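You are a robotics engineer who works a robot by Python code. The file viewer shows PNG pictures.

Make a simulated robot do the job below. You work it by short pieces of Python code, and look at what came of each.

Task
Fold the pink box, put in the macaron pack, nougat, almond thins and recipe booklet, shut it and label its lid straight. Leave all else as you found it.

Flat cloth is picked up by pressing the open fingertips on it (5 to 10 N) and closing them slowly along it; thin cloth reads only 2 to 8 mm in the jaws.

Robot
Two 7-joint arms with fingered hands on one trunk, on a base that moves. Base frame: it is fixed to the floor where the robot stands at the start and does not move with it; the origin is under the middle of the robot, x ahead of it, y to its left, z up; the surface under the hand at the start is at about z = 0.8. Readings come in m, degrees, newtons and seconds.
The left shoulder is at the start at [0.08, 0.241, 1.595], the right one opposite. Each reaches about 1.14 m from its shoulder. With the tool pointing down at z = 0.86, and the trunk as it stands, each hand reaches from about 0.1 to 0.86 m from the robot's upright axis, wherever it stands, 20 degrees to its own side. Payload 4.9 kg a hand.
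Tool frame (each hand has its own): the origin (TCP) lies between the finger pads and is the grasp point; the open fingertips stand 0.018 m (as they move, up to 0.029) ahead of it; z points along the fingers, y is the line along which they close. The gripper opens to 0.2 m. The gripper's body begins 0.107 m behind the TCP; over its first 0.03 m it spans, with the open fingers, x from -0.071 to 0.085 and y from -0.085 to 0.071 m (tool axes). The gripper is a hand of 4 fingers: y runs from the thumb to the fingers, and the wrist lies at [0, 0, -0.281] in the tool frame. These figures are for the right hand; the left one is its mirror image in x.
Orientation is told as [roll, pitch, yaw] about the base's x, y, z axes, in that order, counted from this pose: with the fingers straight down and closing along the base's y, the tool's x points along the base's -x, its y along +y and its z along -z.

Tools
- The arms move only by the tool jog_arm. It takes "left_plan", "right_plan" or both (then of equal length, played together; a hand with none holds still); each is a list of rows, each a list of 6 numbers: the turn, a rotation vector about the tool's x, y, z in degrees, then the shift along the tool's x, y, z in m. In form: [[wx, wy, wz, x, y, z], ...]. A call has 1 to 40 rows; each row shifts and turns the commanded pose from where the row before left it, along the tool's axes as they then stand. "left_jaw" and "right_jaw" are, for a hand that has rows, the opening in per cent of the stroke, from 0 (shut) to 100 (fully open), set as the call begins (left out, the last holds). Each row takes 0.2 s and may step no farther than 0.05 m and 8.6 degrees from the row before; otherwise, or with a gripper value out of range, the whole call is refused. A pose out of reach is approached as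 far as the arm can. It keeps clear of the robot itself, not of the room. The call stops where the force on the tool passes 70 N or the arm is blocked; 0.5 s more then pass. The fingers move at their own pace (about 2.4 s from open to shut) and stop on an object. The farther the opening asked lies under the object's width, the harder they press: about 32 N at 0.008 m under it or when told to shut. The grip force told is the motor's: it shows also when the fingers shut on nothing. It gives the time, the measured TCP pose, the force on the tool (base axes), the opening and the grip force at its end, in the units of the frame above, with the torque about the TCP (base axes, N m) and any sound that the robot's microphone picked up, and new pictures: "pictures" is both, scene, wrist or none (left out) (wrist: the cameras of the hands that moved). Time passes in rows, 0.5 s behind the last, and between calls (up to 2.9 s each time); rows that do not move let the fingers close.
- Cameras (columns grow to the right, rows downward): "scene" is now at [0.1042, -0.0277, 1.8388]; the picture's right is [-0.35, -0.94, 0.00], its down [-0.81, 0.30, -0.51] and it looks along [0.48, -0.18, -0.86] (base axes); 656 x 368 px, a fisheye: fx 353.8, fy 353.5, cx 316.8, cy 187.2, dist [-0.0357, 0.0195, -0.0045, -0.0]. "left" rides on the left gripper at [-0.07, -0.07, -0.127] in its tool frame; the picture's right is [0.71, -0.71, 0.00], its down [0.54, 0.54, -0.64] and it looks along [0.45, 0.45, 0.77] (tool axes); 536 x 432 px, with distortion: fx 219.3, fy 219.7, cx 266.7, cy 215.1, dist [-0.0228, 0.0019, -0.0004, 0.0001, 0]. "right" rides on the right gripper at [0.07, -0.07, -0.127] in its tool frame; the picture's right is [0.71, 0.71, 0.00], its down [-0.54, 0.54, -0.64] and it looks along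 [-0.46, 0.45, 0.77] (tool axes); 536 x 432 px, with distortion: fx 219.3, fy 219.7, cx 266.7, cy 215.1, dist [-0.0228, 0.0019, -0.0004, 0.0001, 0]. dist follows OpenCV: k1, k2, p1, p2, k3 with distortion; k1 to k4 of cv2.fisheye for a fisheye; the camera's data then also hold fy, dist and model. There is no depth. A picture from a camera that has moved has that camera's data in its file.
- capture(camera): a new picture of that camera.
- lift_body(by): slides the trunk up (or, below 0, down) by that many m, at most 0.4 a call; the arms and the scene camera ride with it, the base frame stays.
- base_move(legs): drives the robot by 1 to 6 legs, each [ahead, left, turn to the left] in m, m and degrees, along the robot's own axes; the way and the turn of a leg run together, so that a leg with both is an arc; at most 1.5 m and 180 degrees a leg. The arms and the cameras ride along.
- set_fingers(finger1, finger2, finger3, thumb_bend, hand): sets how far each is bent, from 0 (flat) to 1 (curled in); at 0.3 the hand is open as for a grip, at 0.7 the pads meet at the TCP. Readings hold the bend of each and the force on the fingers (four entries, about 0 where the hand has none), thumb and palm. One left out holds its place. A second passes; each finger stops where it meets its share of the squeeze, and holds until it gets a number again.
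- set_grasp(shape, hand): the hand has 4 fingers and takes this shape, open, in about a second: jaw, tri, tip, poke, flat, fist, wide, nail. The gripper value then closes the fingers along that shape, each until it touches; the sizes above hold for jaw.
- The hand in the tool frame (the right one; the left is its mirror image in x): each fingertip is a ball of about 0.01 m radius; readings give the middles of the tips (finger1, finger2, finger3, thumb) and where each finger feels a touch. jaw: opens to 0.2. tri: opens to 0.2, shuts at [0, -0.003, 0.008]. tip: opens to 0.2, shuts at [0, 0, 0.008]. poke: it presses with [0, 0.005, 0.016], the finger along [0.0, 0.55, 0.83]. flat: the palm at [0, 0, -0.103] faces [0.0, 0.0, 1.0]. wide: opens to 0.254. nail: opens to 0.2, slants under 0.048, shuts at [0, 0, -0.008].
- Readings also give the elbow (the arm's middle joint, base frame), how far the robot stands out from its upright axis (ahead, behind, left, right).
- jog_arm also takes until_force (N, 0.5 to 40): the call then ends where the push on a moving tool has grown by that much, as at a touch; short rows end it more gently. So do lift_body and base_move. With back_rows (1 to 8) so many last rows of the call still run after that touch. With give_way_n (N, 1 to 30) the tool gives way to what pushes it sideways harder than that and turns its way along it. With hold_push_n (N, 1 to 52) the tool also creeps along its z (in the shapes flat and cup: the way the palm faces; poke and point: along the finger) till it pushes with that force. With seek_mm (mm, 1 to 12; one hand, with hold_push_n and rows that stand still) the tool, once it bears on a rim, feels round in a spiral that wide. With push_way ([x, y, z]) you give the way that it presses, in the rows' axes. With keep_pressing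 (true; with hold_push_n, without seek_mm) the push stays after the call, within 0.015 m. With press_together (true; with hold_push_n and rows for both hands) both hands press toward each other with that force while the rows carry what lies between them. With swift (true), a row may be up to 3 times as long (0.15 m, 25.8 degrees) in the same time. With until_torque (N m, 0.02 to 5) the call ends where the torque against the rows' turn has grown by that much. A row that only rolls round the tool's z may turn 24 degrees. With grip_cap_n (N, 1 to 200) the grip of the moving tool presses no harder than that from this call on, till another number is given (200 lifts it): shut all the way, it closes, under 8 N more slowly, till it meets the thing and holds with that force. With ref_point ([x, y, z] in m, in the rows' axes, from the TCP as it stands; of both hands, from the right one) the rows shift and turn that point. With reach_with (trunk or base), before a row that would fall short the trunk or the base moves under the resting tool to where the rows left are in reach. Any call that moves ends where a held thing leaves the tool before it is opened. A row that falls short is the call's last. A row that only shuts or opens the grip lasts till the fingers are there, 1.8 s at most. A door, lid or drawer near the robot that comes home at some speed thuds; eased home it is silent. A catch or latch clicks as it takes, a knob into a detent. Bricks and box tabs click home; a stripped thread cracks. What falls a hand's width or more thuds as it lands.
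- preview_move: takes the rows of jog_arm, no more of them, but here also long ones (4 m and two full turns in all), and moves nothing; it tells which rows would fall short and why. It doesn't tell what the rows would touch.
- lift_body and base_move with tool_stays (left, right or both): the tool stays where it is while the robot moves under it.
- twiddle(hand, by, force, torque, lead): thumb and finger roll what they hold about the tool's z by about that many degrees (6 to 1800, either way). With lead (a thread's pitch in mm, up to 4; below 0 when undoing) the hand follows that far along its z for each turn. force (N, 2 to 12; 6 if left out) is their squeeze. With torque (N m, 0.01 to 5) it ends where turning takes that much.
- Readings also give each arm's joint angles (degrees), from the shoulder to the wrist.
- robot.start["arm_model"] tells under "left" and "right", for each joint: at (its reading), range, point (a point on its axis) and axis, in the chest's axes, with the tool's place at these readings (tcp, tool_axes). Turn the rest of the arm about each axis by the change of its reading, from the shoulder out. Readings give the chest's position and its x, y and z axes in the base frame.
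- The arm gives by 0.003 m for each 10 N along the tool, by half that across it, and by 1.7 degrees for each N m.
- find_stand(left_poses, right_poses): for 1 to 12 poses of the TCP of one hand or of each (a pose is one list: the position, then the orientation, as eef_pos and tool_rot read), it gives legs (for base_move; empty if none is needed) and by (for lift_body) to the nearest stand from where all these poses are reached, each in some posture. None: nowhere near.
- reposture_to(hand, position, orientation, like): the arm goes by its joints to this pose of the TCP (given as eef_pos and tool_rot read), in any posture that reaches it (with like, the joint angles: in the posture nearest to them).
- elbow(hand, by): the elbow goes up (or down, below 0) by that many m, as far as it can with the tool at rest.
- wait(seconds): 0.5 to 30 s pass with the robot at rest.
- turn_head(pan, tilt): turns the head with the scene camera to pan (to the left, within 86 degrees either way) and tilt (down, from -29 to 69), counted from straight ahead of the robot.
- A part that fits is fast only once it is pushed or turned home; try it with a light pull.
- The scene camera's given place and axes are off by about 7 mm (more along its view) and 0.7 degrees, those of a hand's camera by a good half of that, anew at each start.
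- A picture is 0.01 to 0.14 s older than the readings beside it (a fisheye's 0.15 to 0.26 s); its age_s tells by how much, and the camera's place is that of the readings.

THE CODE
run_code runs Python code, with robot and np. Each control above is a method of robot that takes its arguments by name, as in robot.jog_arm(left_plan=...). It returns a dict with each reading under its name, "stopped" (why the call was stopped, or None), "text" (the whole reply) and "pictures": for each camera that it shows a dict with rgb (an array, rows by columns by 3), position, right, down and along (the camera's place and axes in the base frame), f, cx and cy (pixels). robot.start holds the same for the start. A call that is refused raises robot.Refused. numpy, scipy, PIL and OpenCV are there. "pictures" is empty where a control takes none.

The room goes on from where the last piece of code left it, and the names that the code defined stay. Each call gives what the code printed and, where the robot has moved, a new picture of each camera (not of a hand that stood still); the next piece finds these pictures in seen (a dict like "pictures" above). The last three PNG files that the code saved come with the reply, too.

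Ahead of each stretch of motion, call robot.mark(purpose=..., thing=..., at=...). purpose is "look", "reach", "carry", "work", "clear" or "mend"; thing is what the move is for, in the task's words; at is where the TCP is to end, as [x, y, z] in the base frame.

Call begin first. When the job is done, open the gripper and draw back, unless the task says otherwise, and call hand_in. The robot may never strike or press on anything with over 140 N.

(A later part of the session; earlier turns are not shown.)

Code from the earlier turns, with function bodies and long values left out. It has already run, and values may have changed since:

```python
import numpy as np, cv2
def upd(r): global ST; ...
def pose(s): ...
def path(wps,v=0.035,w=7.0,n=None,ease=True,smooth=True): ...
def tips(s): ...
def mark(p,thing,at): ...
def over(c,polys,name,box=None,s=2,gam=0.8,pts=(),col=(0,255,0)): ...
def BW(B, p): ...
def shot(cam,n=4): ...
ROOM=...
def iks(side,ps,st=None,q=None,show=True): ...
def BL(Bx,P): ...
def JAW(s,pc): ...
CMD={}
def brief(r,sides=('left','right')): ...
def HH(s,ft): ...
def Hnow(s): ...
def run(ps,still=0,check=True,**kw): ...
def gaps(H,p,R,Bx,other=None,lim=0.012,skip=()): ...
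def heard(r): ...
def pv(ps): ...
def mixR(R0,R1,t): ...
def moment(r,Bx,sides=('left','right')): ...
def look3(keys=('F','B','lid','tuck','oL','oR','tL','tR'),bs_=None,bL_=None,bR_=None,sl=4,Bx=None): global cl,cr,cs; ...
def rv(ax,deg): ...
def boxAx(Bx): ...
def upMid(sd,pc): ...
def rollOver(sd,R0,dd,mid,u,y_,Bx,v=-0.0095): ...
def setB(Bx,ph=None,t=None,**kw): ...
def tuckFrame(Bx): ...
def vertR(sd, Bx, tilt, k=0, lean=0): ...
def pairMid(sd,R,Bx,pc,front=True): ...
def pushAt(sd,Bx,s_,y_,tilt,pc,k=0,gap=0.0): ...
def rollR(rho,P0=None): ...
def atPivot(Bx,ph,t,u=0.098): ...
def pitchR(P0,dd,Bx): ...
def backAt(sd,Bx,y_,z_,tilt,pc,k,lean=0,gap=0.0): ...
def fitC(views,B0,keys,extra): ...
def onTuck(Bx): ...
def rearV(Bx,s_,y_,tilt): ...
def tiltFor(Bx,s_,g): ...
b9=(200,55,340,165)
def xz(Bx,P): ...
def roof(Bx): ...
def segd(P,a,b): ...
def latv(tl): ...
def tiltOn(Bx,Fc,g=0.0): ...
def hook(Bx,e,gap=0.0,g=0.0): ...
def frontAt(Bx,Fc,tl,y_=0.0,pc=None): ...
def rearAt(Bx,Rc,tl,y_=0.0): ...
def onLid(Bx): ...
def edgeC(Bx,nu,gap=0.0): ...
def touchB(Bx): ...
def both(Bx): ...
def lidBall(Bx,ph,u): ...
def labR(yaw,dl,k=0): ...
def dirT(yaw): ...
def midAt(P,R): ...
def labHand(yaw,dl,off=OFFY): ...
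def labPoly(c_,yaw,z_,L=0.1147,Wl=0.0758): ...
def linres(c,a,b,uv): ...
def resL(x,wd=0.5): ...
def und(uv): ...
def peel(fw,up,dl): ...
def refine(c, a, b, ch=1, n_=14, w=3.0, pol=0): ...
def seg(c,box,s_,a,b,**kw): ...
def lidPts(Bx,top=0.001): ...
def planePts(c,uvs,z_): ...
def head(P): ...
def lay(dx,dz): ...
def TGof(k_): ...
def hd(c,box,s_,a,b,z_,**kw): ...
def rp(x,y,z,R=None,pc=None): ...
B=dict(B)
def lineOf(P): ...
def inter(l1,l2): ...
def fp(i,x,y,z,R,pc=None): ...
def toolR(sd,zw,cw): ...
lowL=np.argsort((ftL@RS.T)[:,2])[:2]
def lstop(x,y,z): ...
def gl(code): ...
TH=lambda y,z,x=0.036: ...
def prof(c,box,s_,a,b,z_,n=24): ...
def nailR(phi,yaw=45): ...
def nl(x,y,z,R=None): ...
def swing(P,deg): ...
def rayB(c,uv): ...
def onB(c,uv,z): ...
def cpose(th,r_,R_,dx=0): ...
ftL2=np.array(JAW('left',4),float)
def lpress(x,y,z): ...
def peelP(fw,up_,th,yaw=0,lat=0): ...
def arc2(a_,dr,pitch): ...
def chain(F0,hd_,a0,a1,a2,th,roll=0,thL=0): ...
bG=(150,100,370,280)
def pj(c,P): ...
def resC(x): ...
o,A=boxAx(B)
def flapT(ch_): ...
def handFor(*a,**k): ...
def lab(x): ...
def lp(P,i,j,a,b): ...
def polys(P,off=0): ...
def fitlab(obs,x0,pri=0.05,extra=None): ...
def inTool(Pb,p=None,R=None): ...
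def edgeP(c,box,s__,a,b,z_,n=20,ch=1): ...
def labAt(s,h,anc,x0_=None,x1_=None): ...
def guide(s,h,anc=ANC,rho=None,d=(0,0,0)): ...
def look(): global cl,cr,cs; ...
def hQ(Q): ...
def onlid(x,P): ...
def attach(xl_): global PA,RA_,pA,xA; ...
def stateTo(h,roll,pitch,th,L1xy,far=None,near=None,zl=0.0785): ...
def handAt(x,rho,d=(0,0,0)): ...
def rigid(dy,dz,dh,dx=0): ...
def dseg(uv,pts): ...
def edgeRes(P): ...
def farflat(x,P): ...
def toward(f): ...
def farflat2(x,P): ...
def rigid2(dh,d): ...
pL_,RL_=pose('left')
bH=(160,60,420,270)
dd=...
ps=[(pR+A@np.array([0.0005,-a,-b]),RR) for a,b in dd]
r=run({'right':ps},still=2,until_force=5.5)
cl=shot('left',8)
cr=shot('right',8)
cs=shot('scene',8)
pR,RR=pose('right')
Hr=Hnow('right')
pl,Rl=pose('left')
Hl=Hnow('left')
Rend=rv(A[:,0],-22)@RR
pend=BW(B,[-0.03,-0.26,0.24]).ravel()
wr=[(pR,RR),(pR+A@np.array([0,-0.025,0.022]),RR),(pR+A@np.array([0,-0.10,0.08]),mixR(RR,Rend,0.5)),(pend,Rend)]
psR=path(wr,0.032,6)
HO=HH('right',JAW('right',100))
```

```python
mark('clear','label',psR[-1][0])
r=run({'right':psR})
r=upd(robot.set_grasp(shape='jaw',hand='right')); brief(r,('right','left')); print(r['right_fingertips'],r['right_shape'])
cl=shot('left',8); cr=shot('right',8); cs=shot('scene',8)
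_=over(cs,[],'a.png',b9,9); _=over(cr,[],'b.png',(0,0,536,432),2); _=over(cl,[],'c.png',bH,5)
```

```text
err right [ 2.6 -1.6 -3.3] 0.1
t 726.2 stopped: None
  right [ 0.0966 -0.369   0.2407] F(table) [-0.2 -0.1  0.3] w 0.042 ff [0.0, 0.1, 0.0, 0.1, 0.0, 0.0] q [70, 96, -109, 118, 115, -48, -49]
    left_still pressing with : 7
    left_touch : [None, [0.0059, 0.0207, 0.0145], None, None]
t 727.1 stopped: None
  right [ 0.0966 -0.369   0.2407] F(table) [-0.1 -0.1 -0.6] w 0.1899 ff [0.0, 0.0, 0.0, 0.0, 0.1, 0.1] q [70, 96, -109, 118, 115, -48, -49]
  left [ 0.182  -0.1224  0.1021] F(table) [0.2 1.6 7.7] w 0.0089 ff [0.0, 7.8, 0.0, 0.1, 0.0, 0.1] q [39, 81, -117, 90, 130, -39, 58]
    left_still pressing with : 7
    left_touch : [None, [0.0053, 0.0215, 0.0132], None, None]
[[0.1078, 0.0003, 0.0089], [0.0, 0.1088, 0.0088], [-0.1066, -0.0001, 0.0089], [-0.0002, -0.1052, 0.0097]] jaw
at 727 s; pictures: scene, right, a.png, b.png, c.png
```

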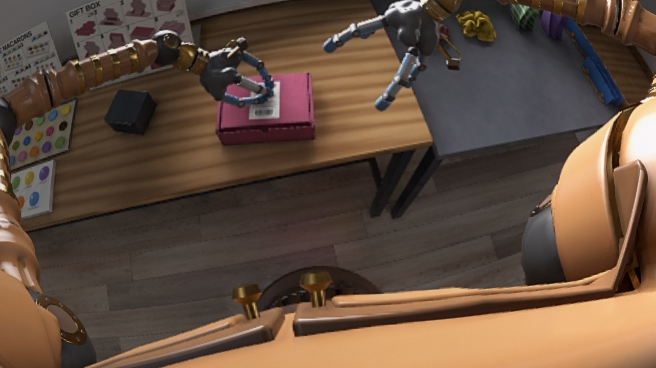

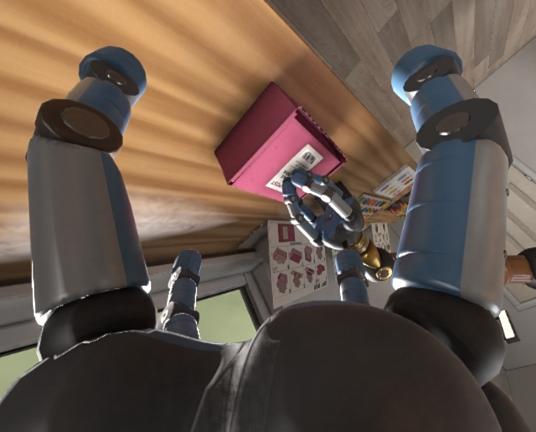

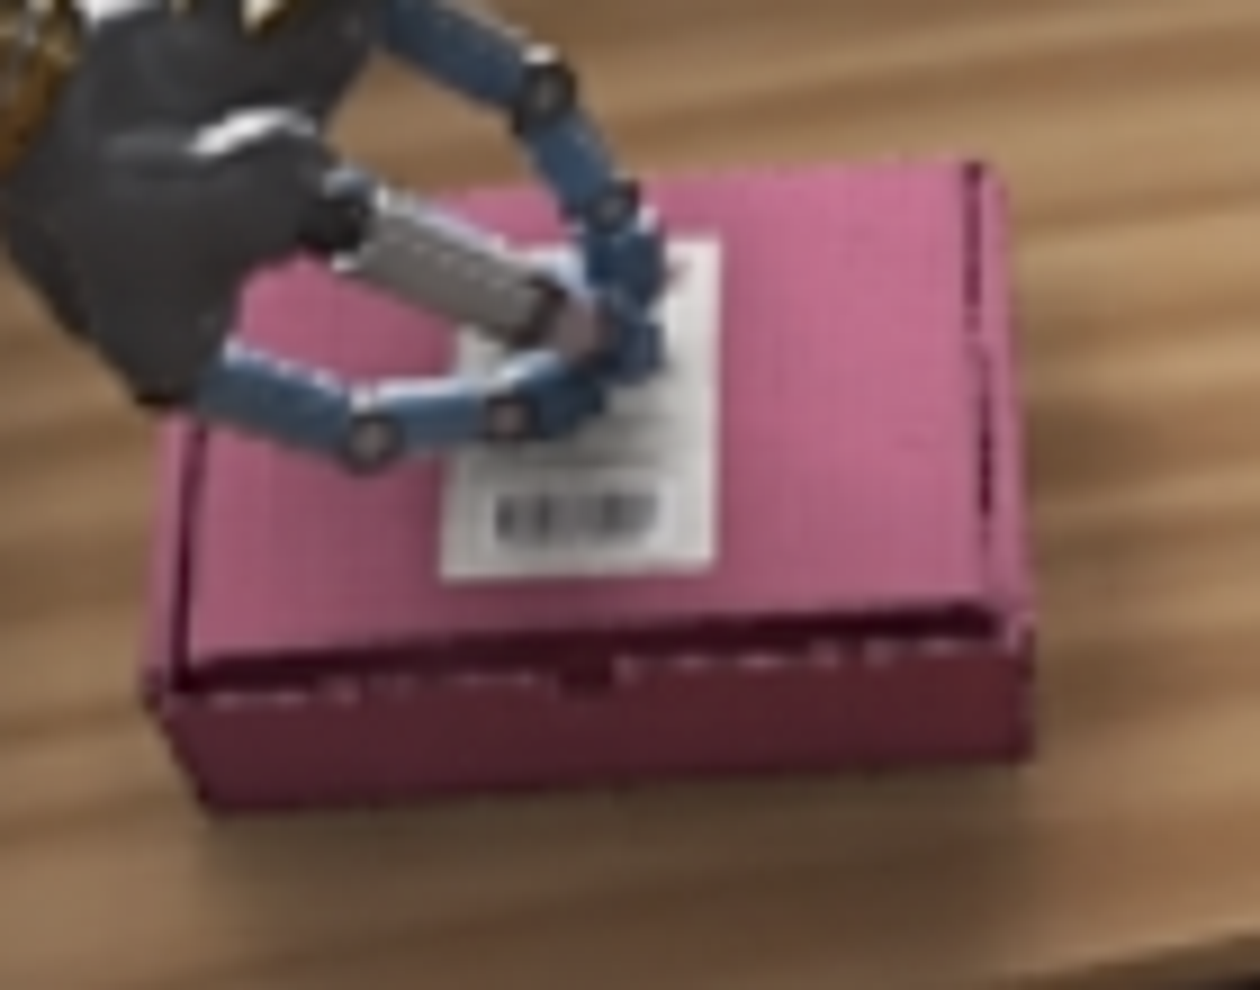

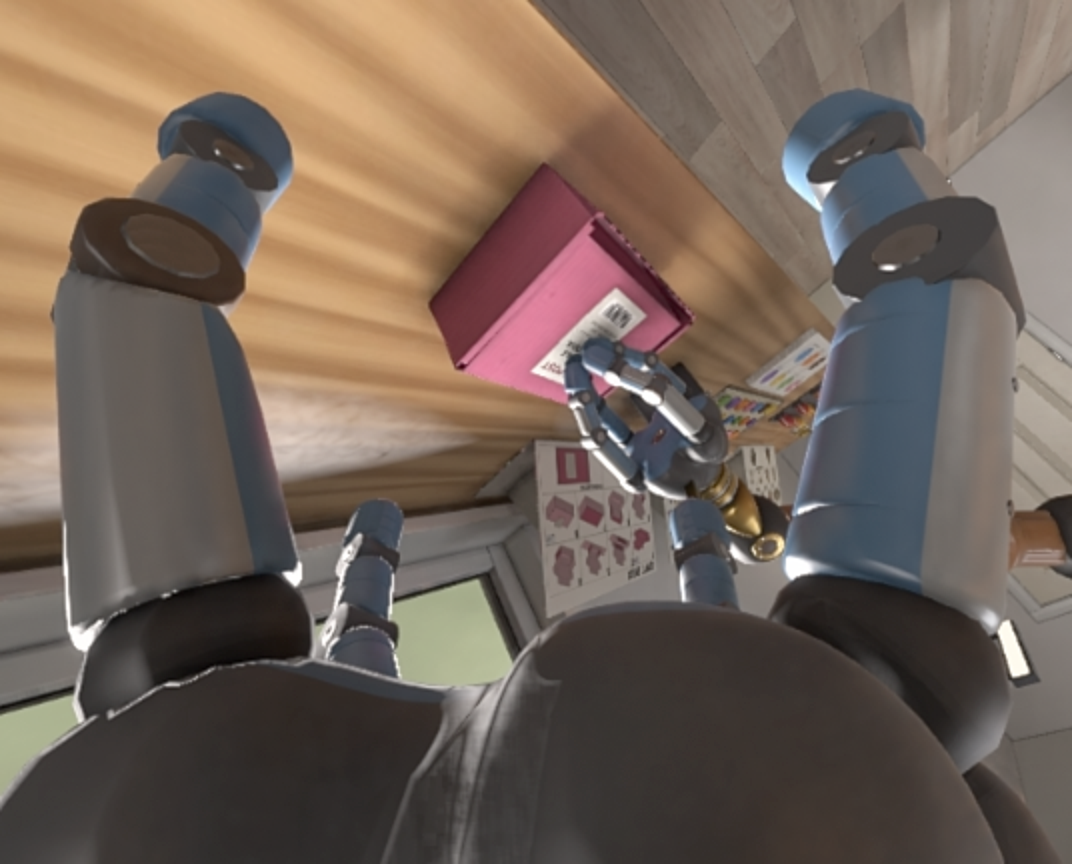

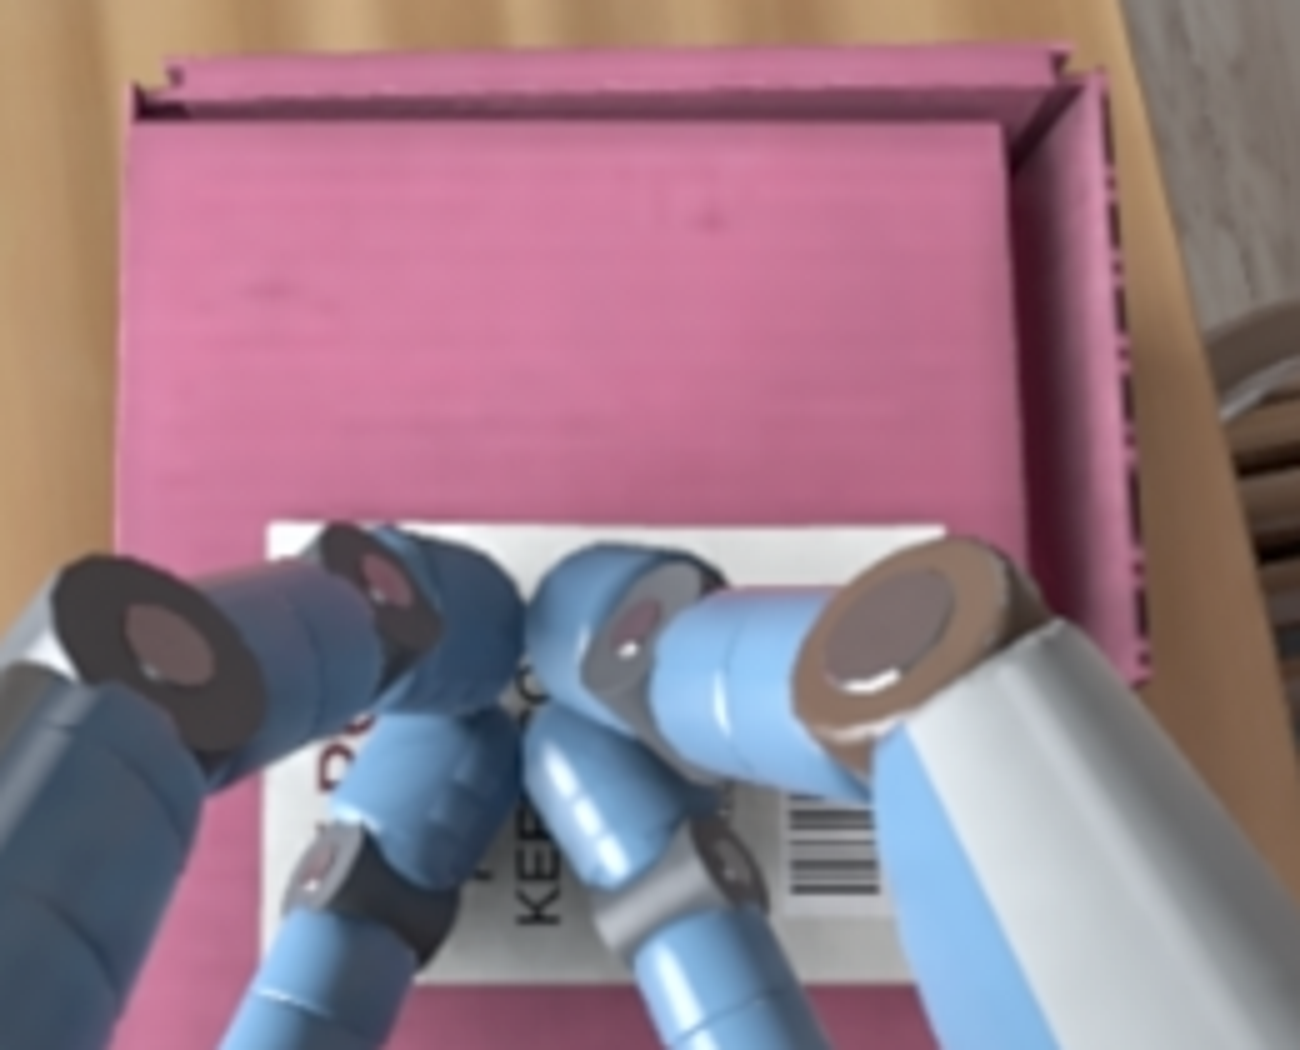

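```python
CMD.clear(); pl,Rl=pose('left'); m0=BL(B,(pl+Rl@ftL2[lowL].mean(0))[None])[0]; print(m0.round(4))
def wipeRows(pts,step=0.008):
    from scipy.ndimage import gaussian_filter1d as gf
    pl,Rl=pose('left'); m0=BL(B,(pl+Rl@ftL2[lowL].mean(0))[None])[0]
    P=np.vstack([m0[:2],pts]); s=np.r_[0,np.cumsum(np.linalg.norm(np.diff(P,axis=0),axis=1))]
    u=np.linspace(0,s[-1],400); Q=np.c_[np.interp(u,s,P[:,0]),np.interp(u,s,P[:,1])]
    Q=gf(Q,0.003/(s[-1]/400),axis=0,mode='nearest'); Q[0]=P[0]; Q[-1]=P[-1]
    n=int(np.ceil(s[-1]/step))+1; w=np.r_[0.5,np.ones(n-2),0.5]; t=np.r_[0,np.cumsum(w)]/w.sum()*s[-1]
    Q=np.c_[np.interp(t,u,Q[:,0]),np.interp(t,u,Q[:,1])]
    return [[0,0,0,*(Rl.T@(A@np.array([*d,0])))] for d in np.diff(Q,axis=0)],list(Rl.T@np.array([0,0,-1.]))
rws,pw=wipeRows([(0.040,-0.006),(0.040,-0.034)],0.006); print(len(rws))
mark('work','label',lpress(0.040,-0.034,0.086)[0])
r=upd(robot.jog_arm(left_plan=rws,hold_push_n=5,push_way=pw,until_force=3.8))
brief(r,('left',)); print(BL(B,tips('left')).round(4))
cs0=cs; cs=shot('scene',8); cl=shot('left',8)
_=over(cs,[],'a.png',b9,9); _=over(cl,[],'c.png',(160,90,420,330),4)
```

```text
[ 0.0173 -0.0026  0.0854]
10
t 730.0 stopped: None
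  left [ 0.2008 -0.1579  0.1045] F(table) [0.5 1.2 4.7] w 0.009 ff [0.1, 5.1, 0.0, 0.1, 0.0, 0.0] q [34, 80, -115, 86, 130, -39, 60]
    left_touch : [None, [0.005, 0.0243, 0.0142], None, None]
[[ 0.0516 -0.0484  0.1023]
 [ 0.0538 -0.0351  0.0859]
 [ 0.0312 -0.0348  0.0877]
 [ 0.0314 -0.0493  0.1016]]
at 730 s; pictures: scene, left, a.png, c.png
```

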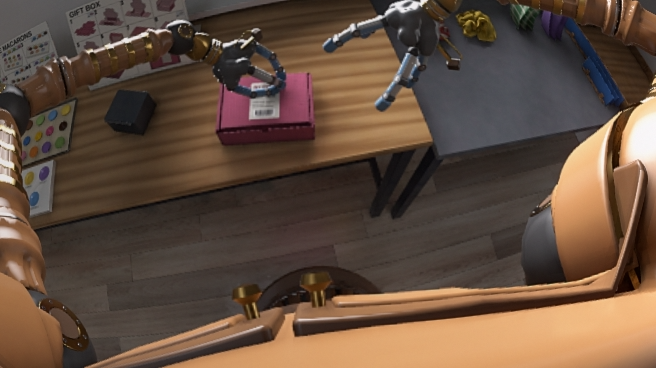

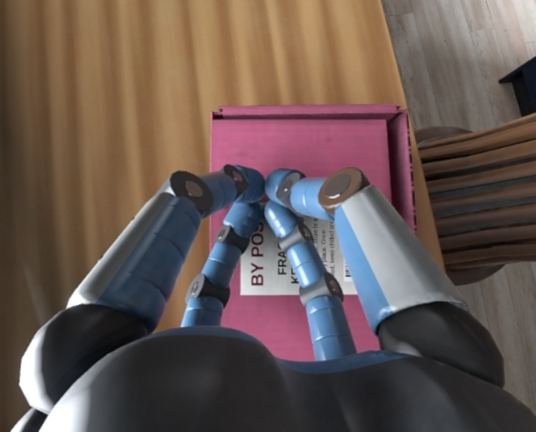

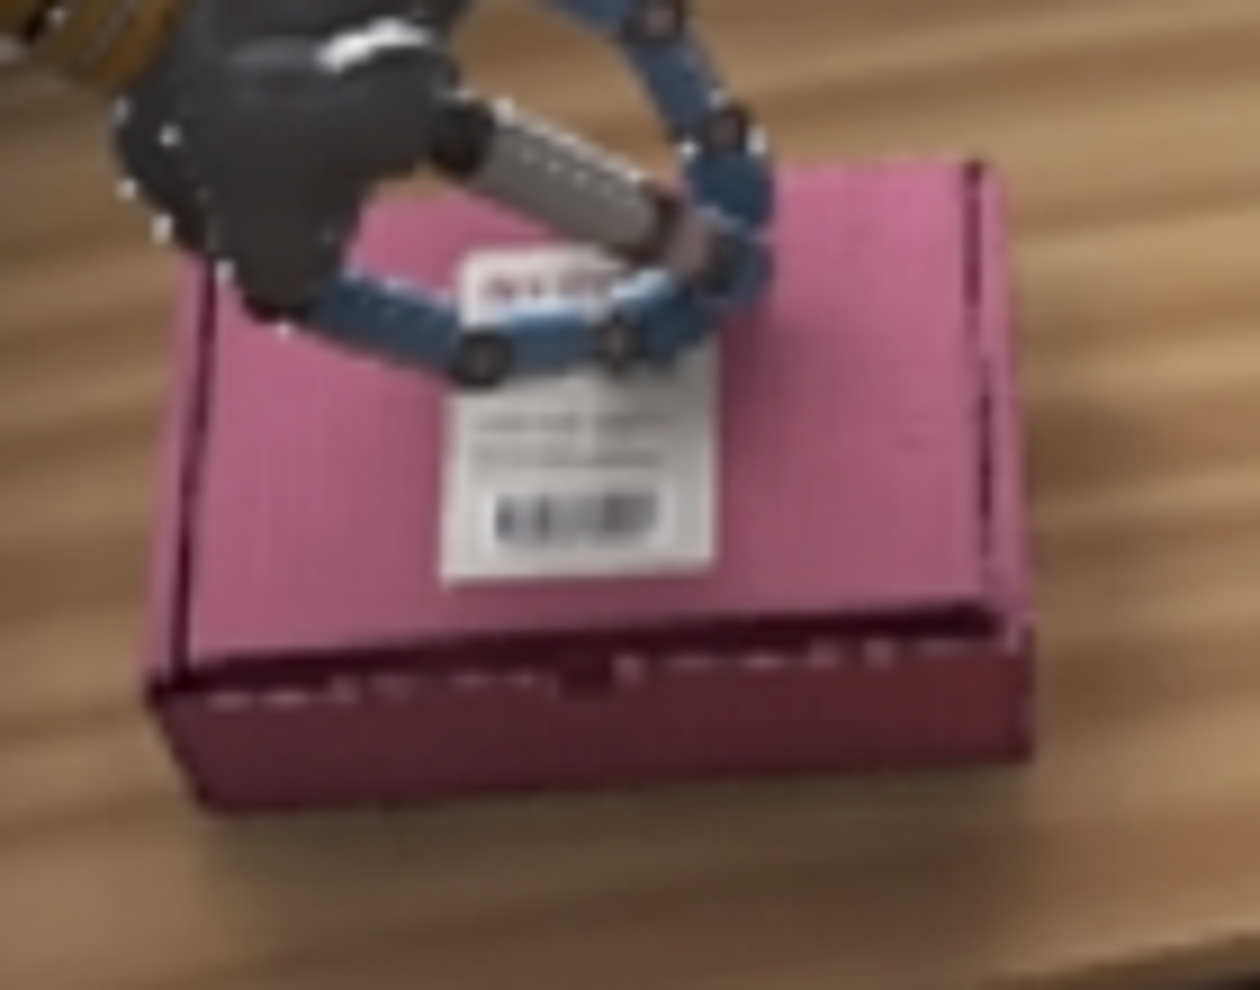

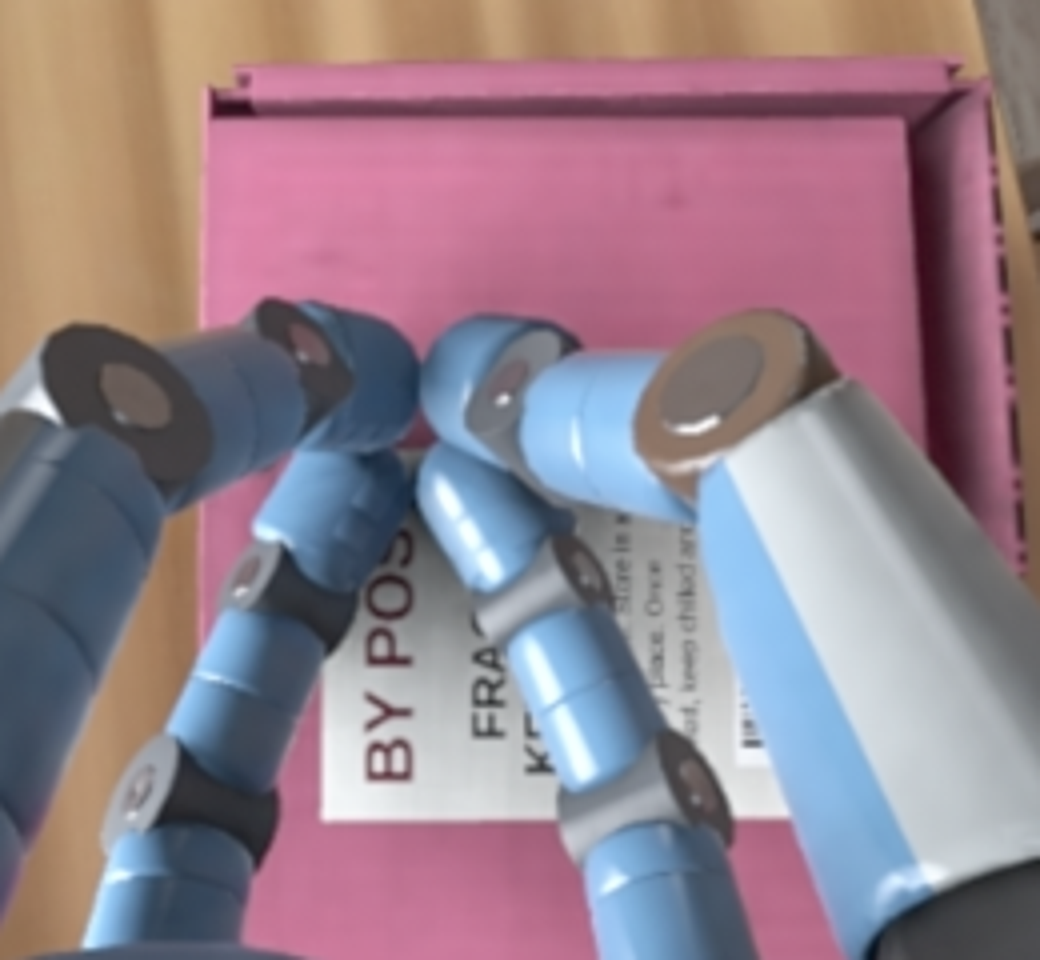

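```python
rws,pw=wipeRows([(-0.039,-0.034),(-0.039,0.019),(0.039,0.019)],0.0075); print(len(rws))
mark('work','label',lpress(0.039,0.019,0.086)[0])
r=upd(robot.jog_arm(left_plan=rws,hold_push_n=5,push_way=pw,until_force=4.5))
brief(r,('left',)); print(BL(B,tips('left')).round(4),heard(r))
cs=shot('scene',8); cl=shot('left',8); cr=shot('right',8)
_=over(cs,[],'a.png',b9,9); _=over(cl,[],'c.png',(160,40,420,280),4); _=over(cr,[],'b.png',(200,70,360,220),7)
```

```text
30
t 735.3 stopped: stopped in row 18 (left hand): the force on the tool changed by as much as was asked; the commanded pose now lies on the row's line, as far along as the tool got
  left [ 0.1269 -0.11    0.1028] F(table) [0.1 1.5 4.6] w 0.0085 ff [0.1, 4.3, 0.9, 0.1, 0.0, 0.0] q [44, 81, -119, 100, 124, -35, 63]
    left_touch : [None, [0.0069, 0.0208, 0.0145], [0.0204, 0.0074, 0.0131], None]
[[-0.0291 -0.013   0.1006]
 [-0.0309  0.0011  0.0855]
 [-0.0497  0.0009  0.084 ]
 [-0.0493 -0.014   0.0999]] []
at 735 s; pictures: scene, left, a.png, c.png, b.png
```

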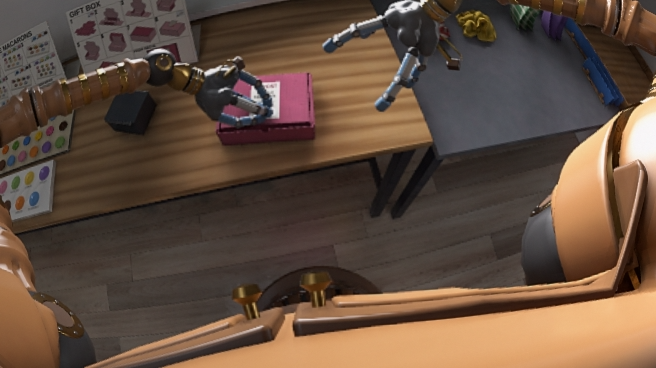

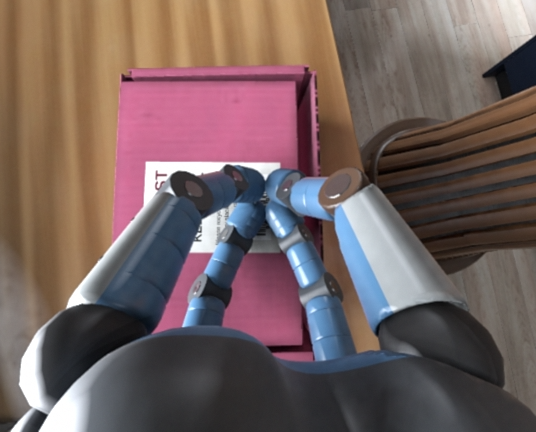

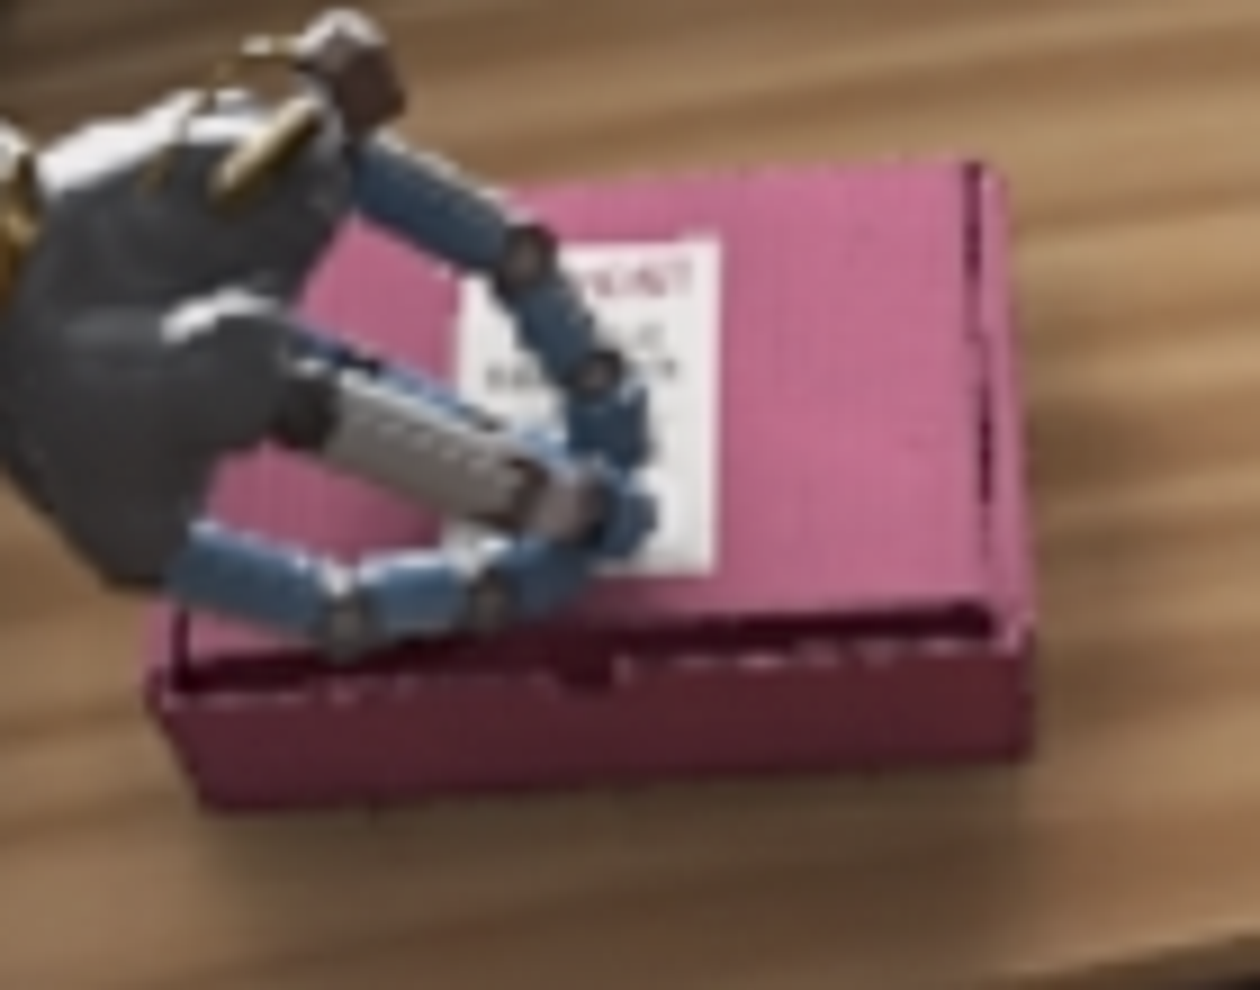

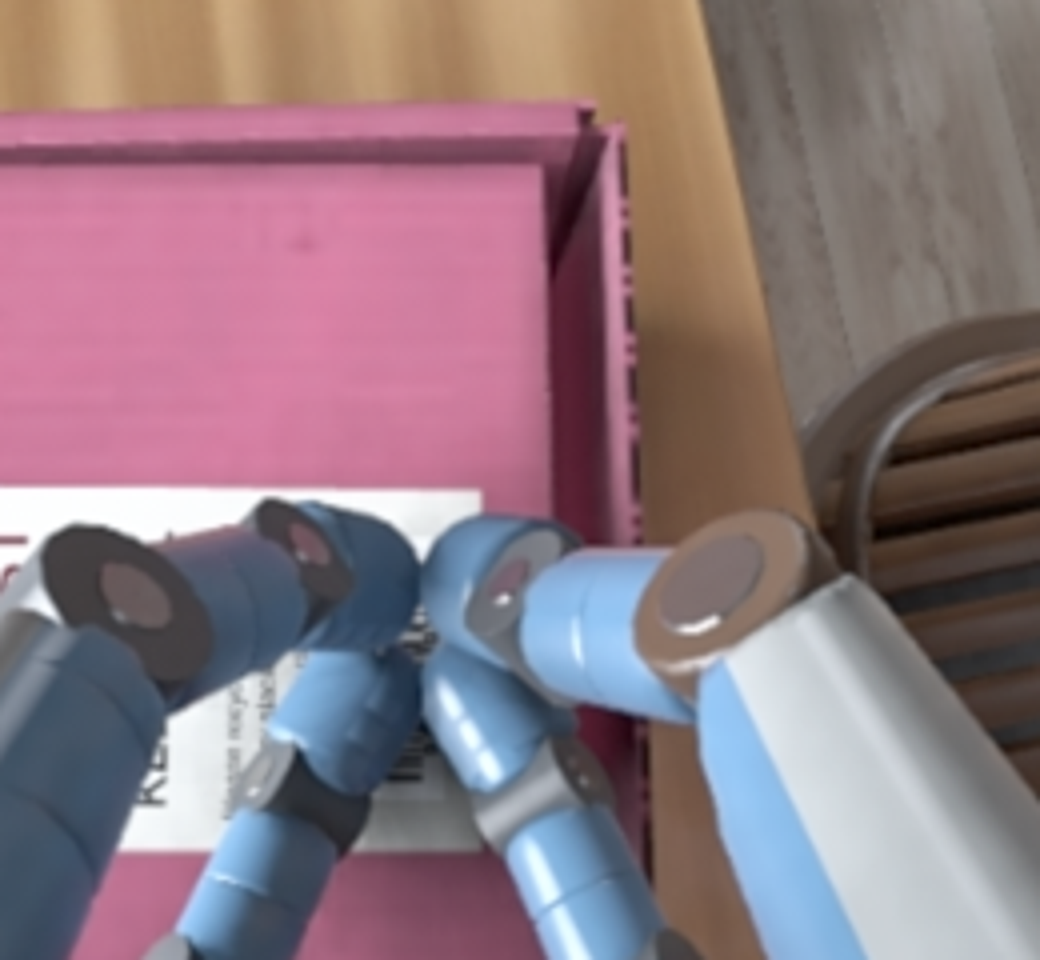

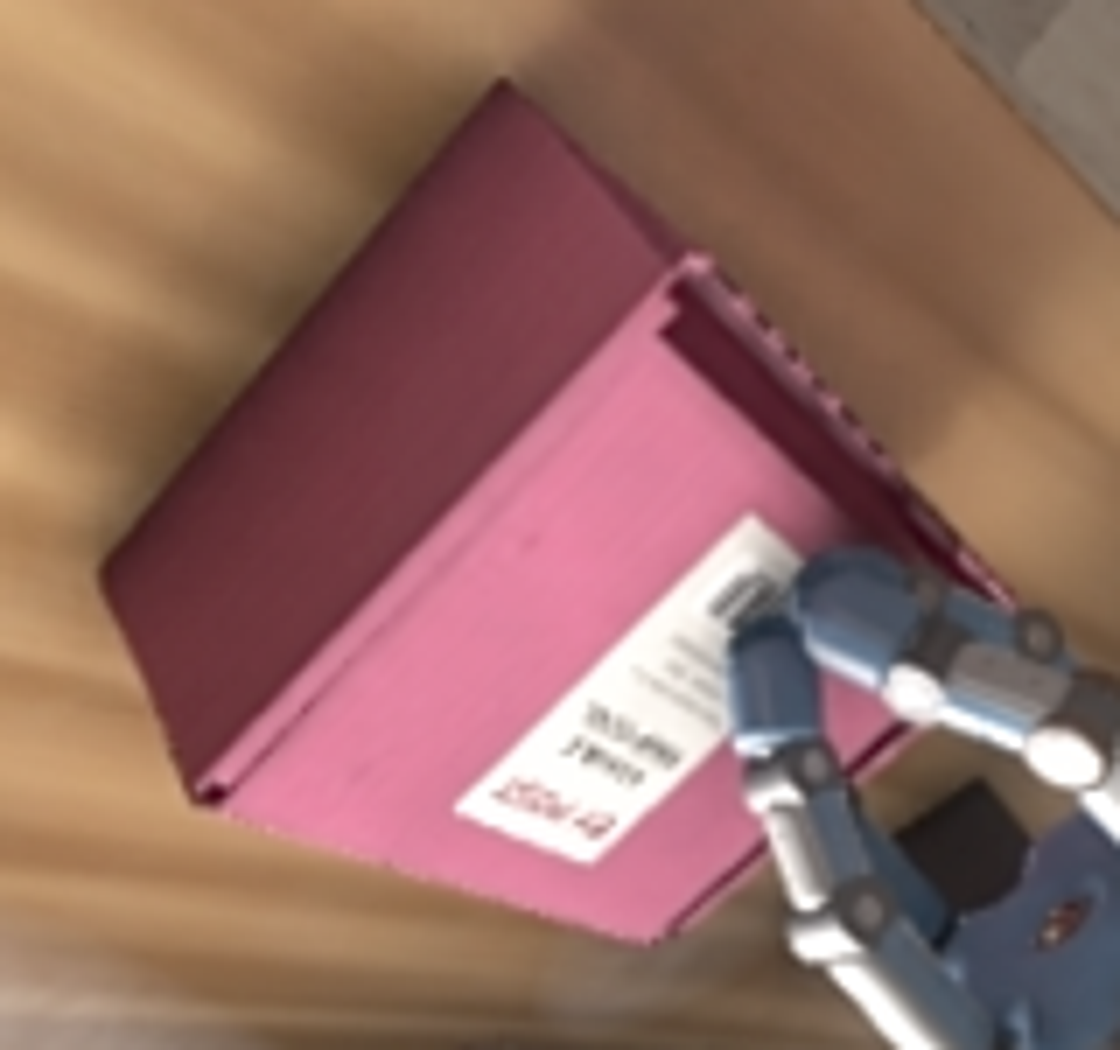

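```python
rws,pw=wipeRows([(-0.036,0.019),(0.039,0.019)],0.0075); print(len(rws))
mark('work','label',lpress(0.039,0.019,0.086)[0])
r=upd(robot.jog_arm(left_plan=rws,hold_push_n=5,push_way=pw,until_force=6))
brief(r,('left',)); print(BL(B,tips('left')).round(4),heard(r))
cs=shot('scene',8); cl=shot('left',8); cr=shot('right',8)
_=over(cs,[],'a.png',b9,9); _=over(cl,[],'c.png',(160,20,440,260),4); _=over(cr,[],'b.png',(200,70,360,220),7)
```

```text
14
t 738.1 stopped: stopped in row 9 (left hand): the force on the tool changed by as much as was asked; the commanded pose now lies on the row's line, as far along as the tool got
  left [ 0.164  -0.0977  0.1031] F(table) [-0.7  1.4  5. ] w 0.0085 ff [0.0, 5.0, 0.0, 0.0, 0.0, 0.0] q [44, 79, -116, 93, 125, -41, 60]
    left_touch : [None, [0.0043, 0.0226, 0.0145], None, None]
[[ 0.0056  0.0051  0.1009]
 [ 0.0066  0.0181  0.0854]
 [-0.0128  0.0184  0.0856]
 [-0.0146  0.0041  0.1002]] []
at 738 s; pictures: scene, left, a.png, c.png, b.png
```

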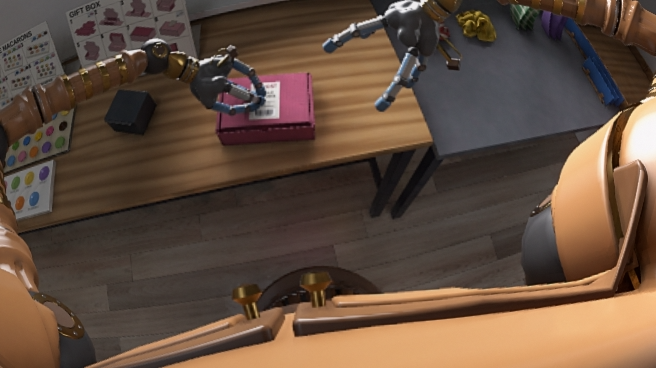

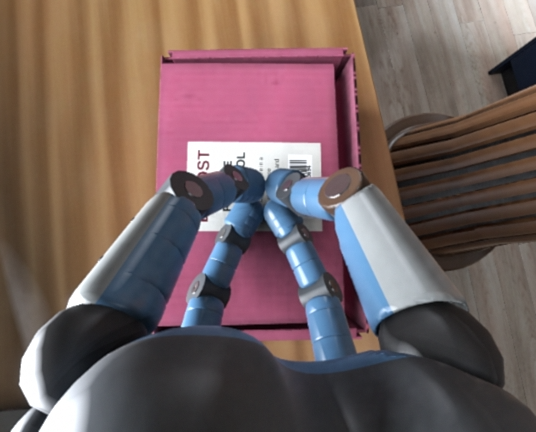

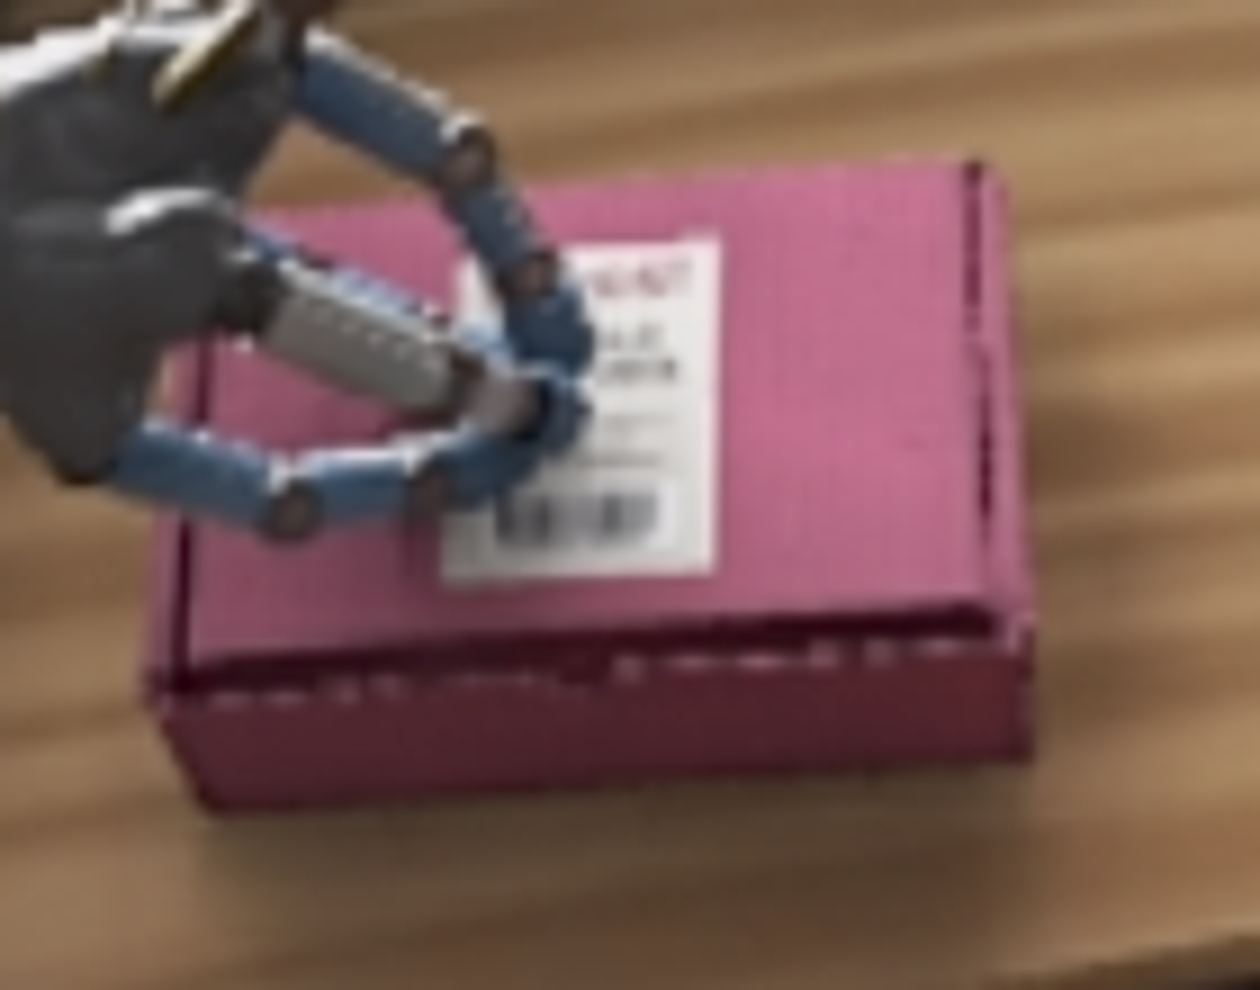

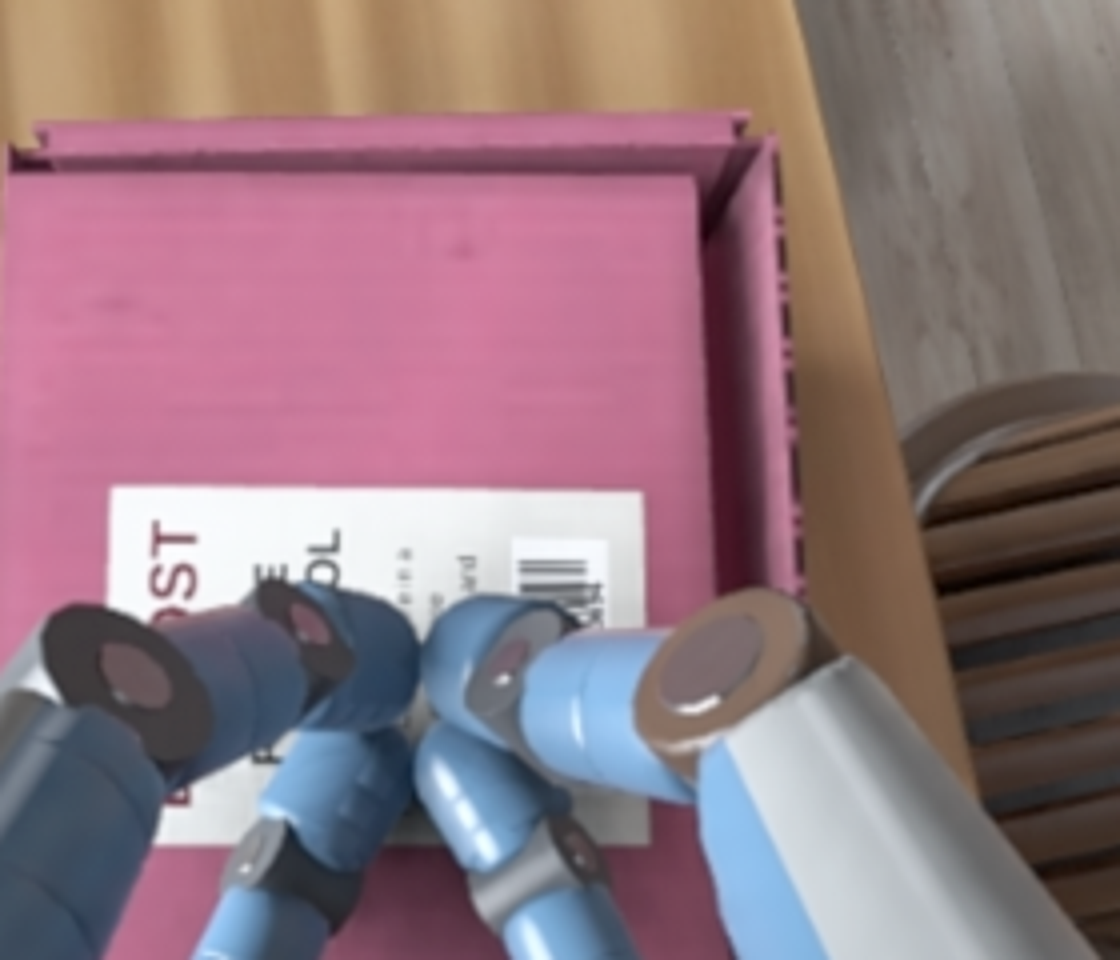

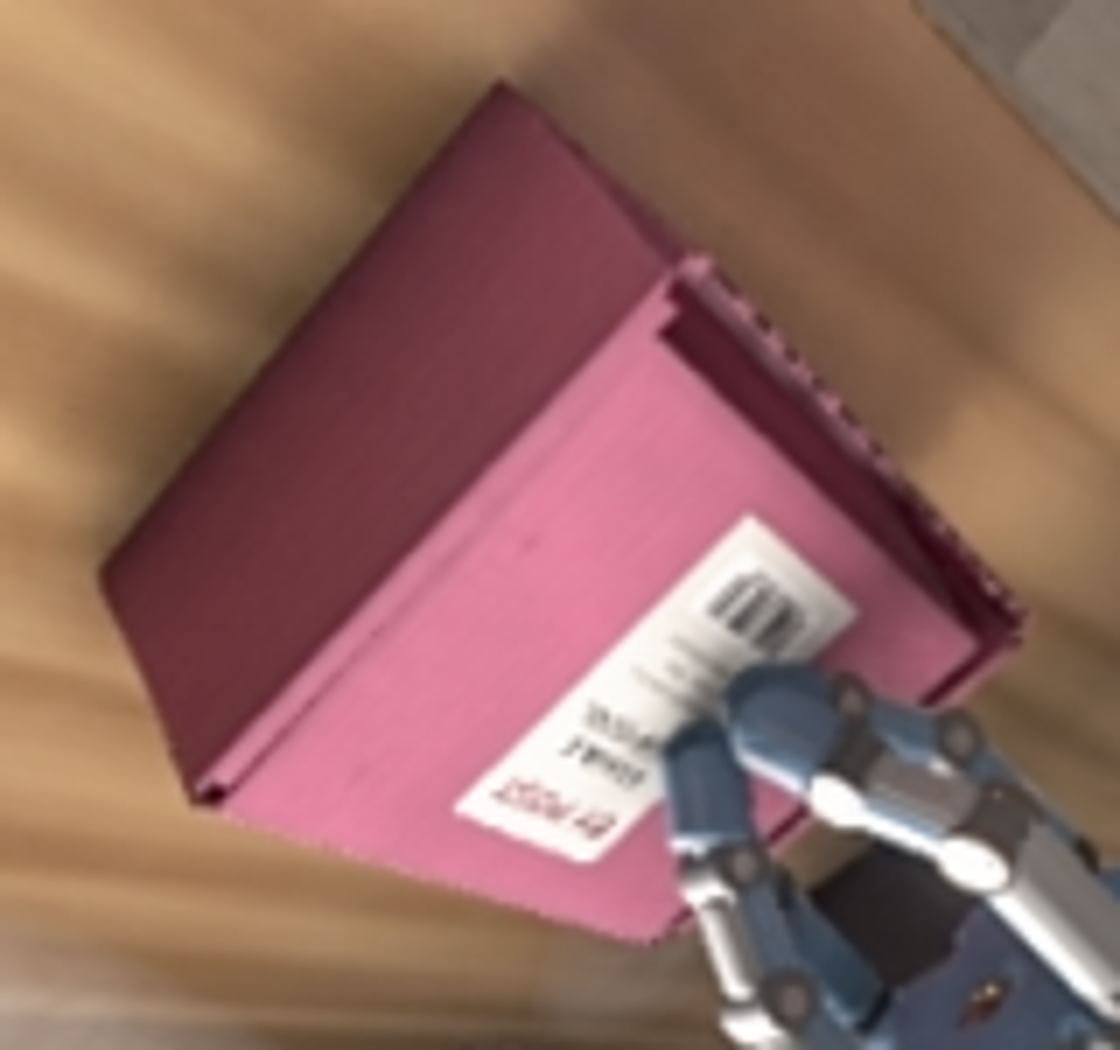

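```python
rws,pw=wipeRows([(0.039,0.019)],0.006); print(len(rws))
mark('work','label',lpress(0.039,0.019,0.086)[0])
r=upd(robot.jog_arm(left_plan=rws,hold_push_n=5,push_way=pw,until_force=10))
brief(r,('left',)); print(BL(B,tips('left')).round(4),heard(r))
CMD.clear(); pl,Rl=pose('left'); pr_,Rr_=pose('right'); Hr=Hnow('right'); Hl=Hnow('left')
w1=(pl+A@np.array([-0.003,0.006,0.02]),Rl); w2=(pl+A@np.array([-0.015,0.035,0.085]),Rl); w3=(pl+A@np.array([-0.045,0.16,0.20]),Rl)
psL1=path([(pl,Rl),w1,w2],0.025,5)
psL=path([(pl,Rl),w1,w2,w3],0.03,5); print(len(psL),pv({'left':psL})); _=iks('left',psL)
for j,p_ in enumerate(psL):
    pc=min(100,4+(j+1)*0.2/2.4*100); print(round(pc),BL(B,p_[0][None]).round(3),gaps(HH('left',JAW('left',pc)),*p_,B,(Hr,pr_,Rr_),0.03))
print(gaps(HH('left',JAW('left',100)),*psL[-1],B,(Hr,pr_,Rr_),0.08))
```

```text
9
t 740.3 stopped: None
  left [ 0.2059 -0.1048  0.1029] F(table) [-2.1  0.6  5.2] w 0.0093 ff [0.1, 5.0, 0.9, 0.0, 0.0, 0.0] q [40, 77, -112, 85, 126, -45, 57]
    left_touch : [None, [0.0054, 0.0199, 0.0141], [0.02, 0.0064, 0.0131], None]
[[0.048  0.0048 0.1007]
 [0.0467 0.0179 0.0861]
 [0.0283 0.0182 0.086 ]
 [0.0278 0.0039 0.1001]] []
11 every row is in reach
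left ik [  59.   92. -102.   96.  135.  -61.   56.] err 0.0002
12 [[0.036 0.021 0.111]] {'B:f2': 20, 'lid:f1': 27, 'lid:f2': 5, 'lid:f3': 5, 'lid:th': 27}
21 [[0.033 0.028 0.133]] {'lid:f2': 23, 'lid:f3': 23}
29 [[0.028 0.039 0.159]] {}
37 [[0.023 0.051 0.182]] {}
46 [[0.018 0.066 0.204]] {}
54 [[0.013 0.082 0.224]] {}
62 [[0.009 0.101 0.244]] {}
71 [[0.004 0.122 0.262]] {}
79 [[-0.001  0.145  0.279]] {}
87 [[-0.005  0.166  0.292]] {}
96 [[-0.007  0.177  0.299]] {}
{}
at 740 s; pictures: scene, left
```

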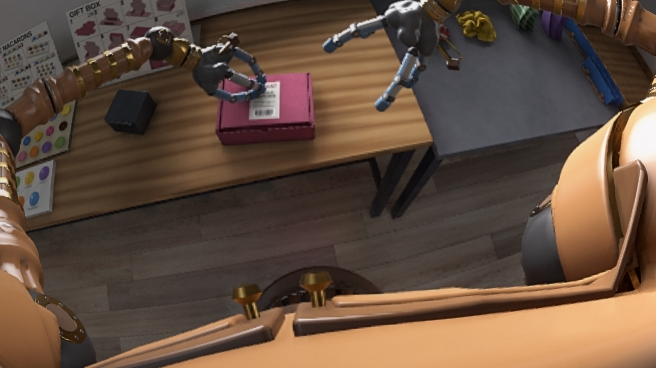

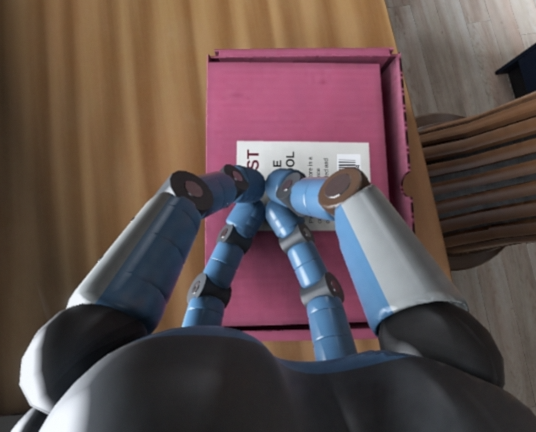

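```python
mark('clear','label',psL[-1][0])
r=run({'left':psL[:5]})
cl1=shot('left',8)
r=run({'left':psL[5:]},left_jaw=100,grip_cap_n=200)
cl=shot('left',8); cs=shot('scene',8); cr=shot('right',8)
_=over(cl1,[],'c.png',(170,100,390,330),5); _=over(cs,[],'a.png',b9,9); _=over(cl,[],'b.png',(0,0,536,432),2)
```

```text
err left [-0.2  1.4 -4.6] 0.1
t 742.4 stopped: None
  left [ 0.1941 -0.0522  0.2032] F(table) [0.5 0.5 0. ] w 0.0092 ff [0.0, 0.0, 0.0, 0.0, 0.1, 0.0] q [48, 85, -108, 95, 129, -50, 61]
  err left [1.4 1.4 2.6] 0.1
t 744.3 stopped: None
  left [0.1887 0.0618 0.3055] F(table) [-0.6 -0.4  0.3] w 0.1717 ff [0.1, 0.0, 0.1, 0.0, 0.1, 0.0] q [59, 92, -102, 97, 136, -62, 56]
at 745 s; pictures: scene, left, c.png, a.png, b.png
```

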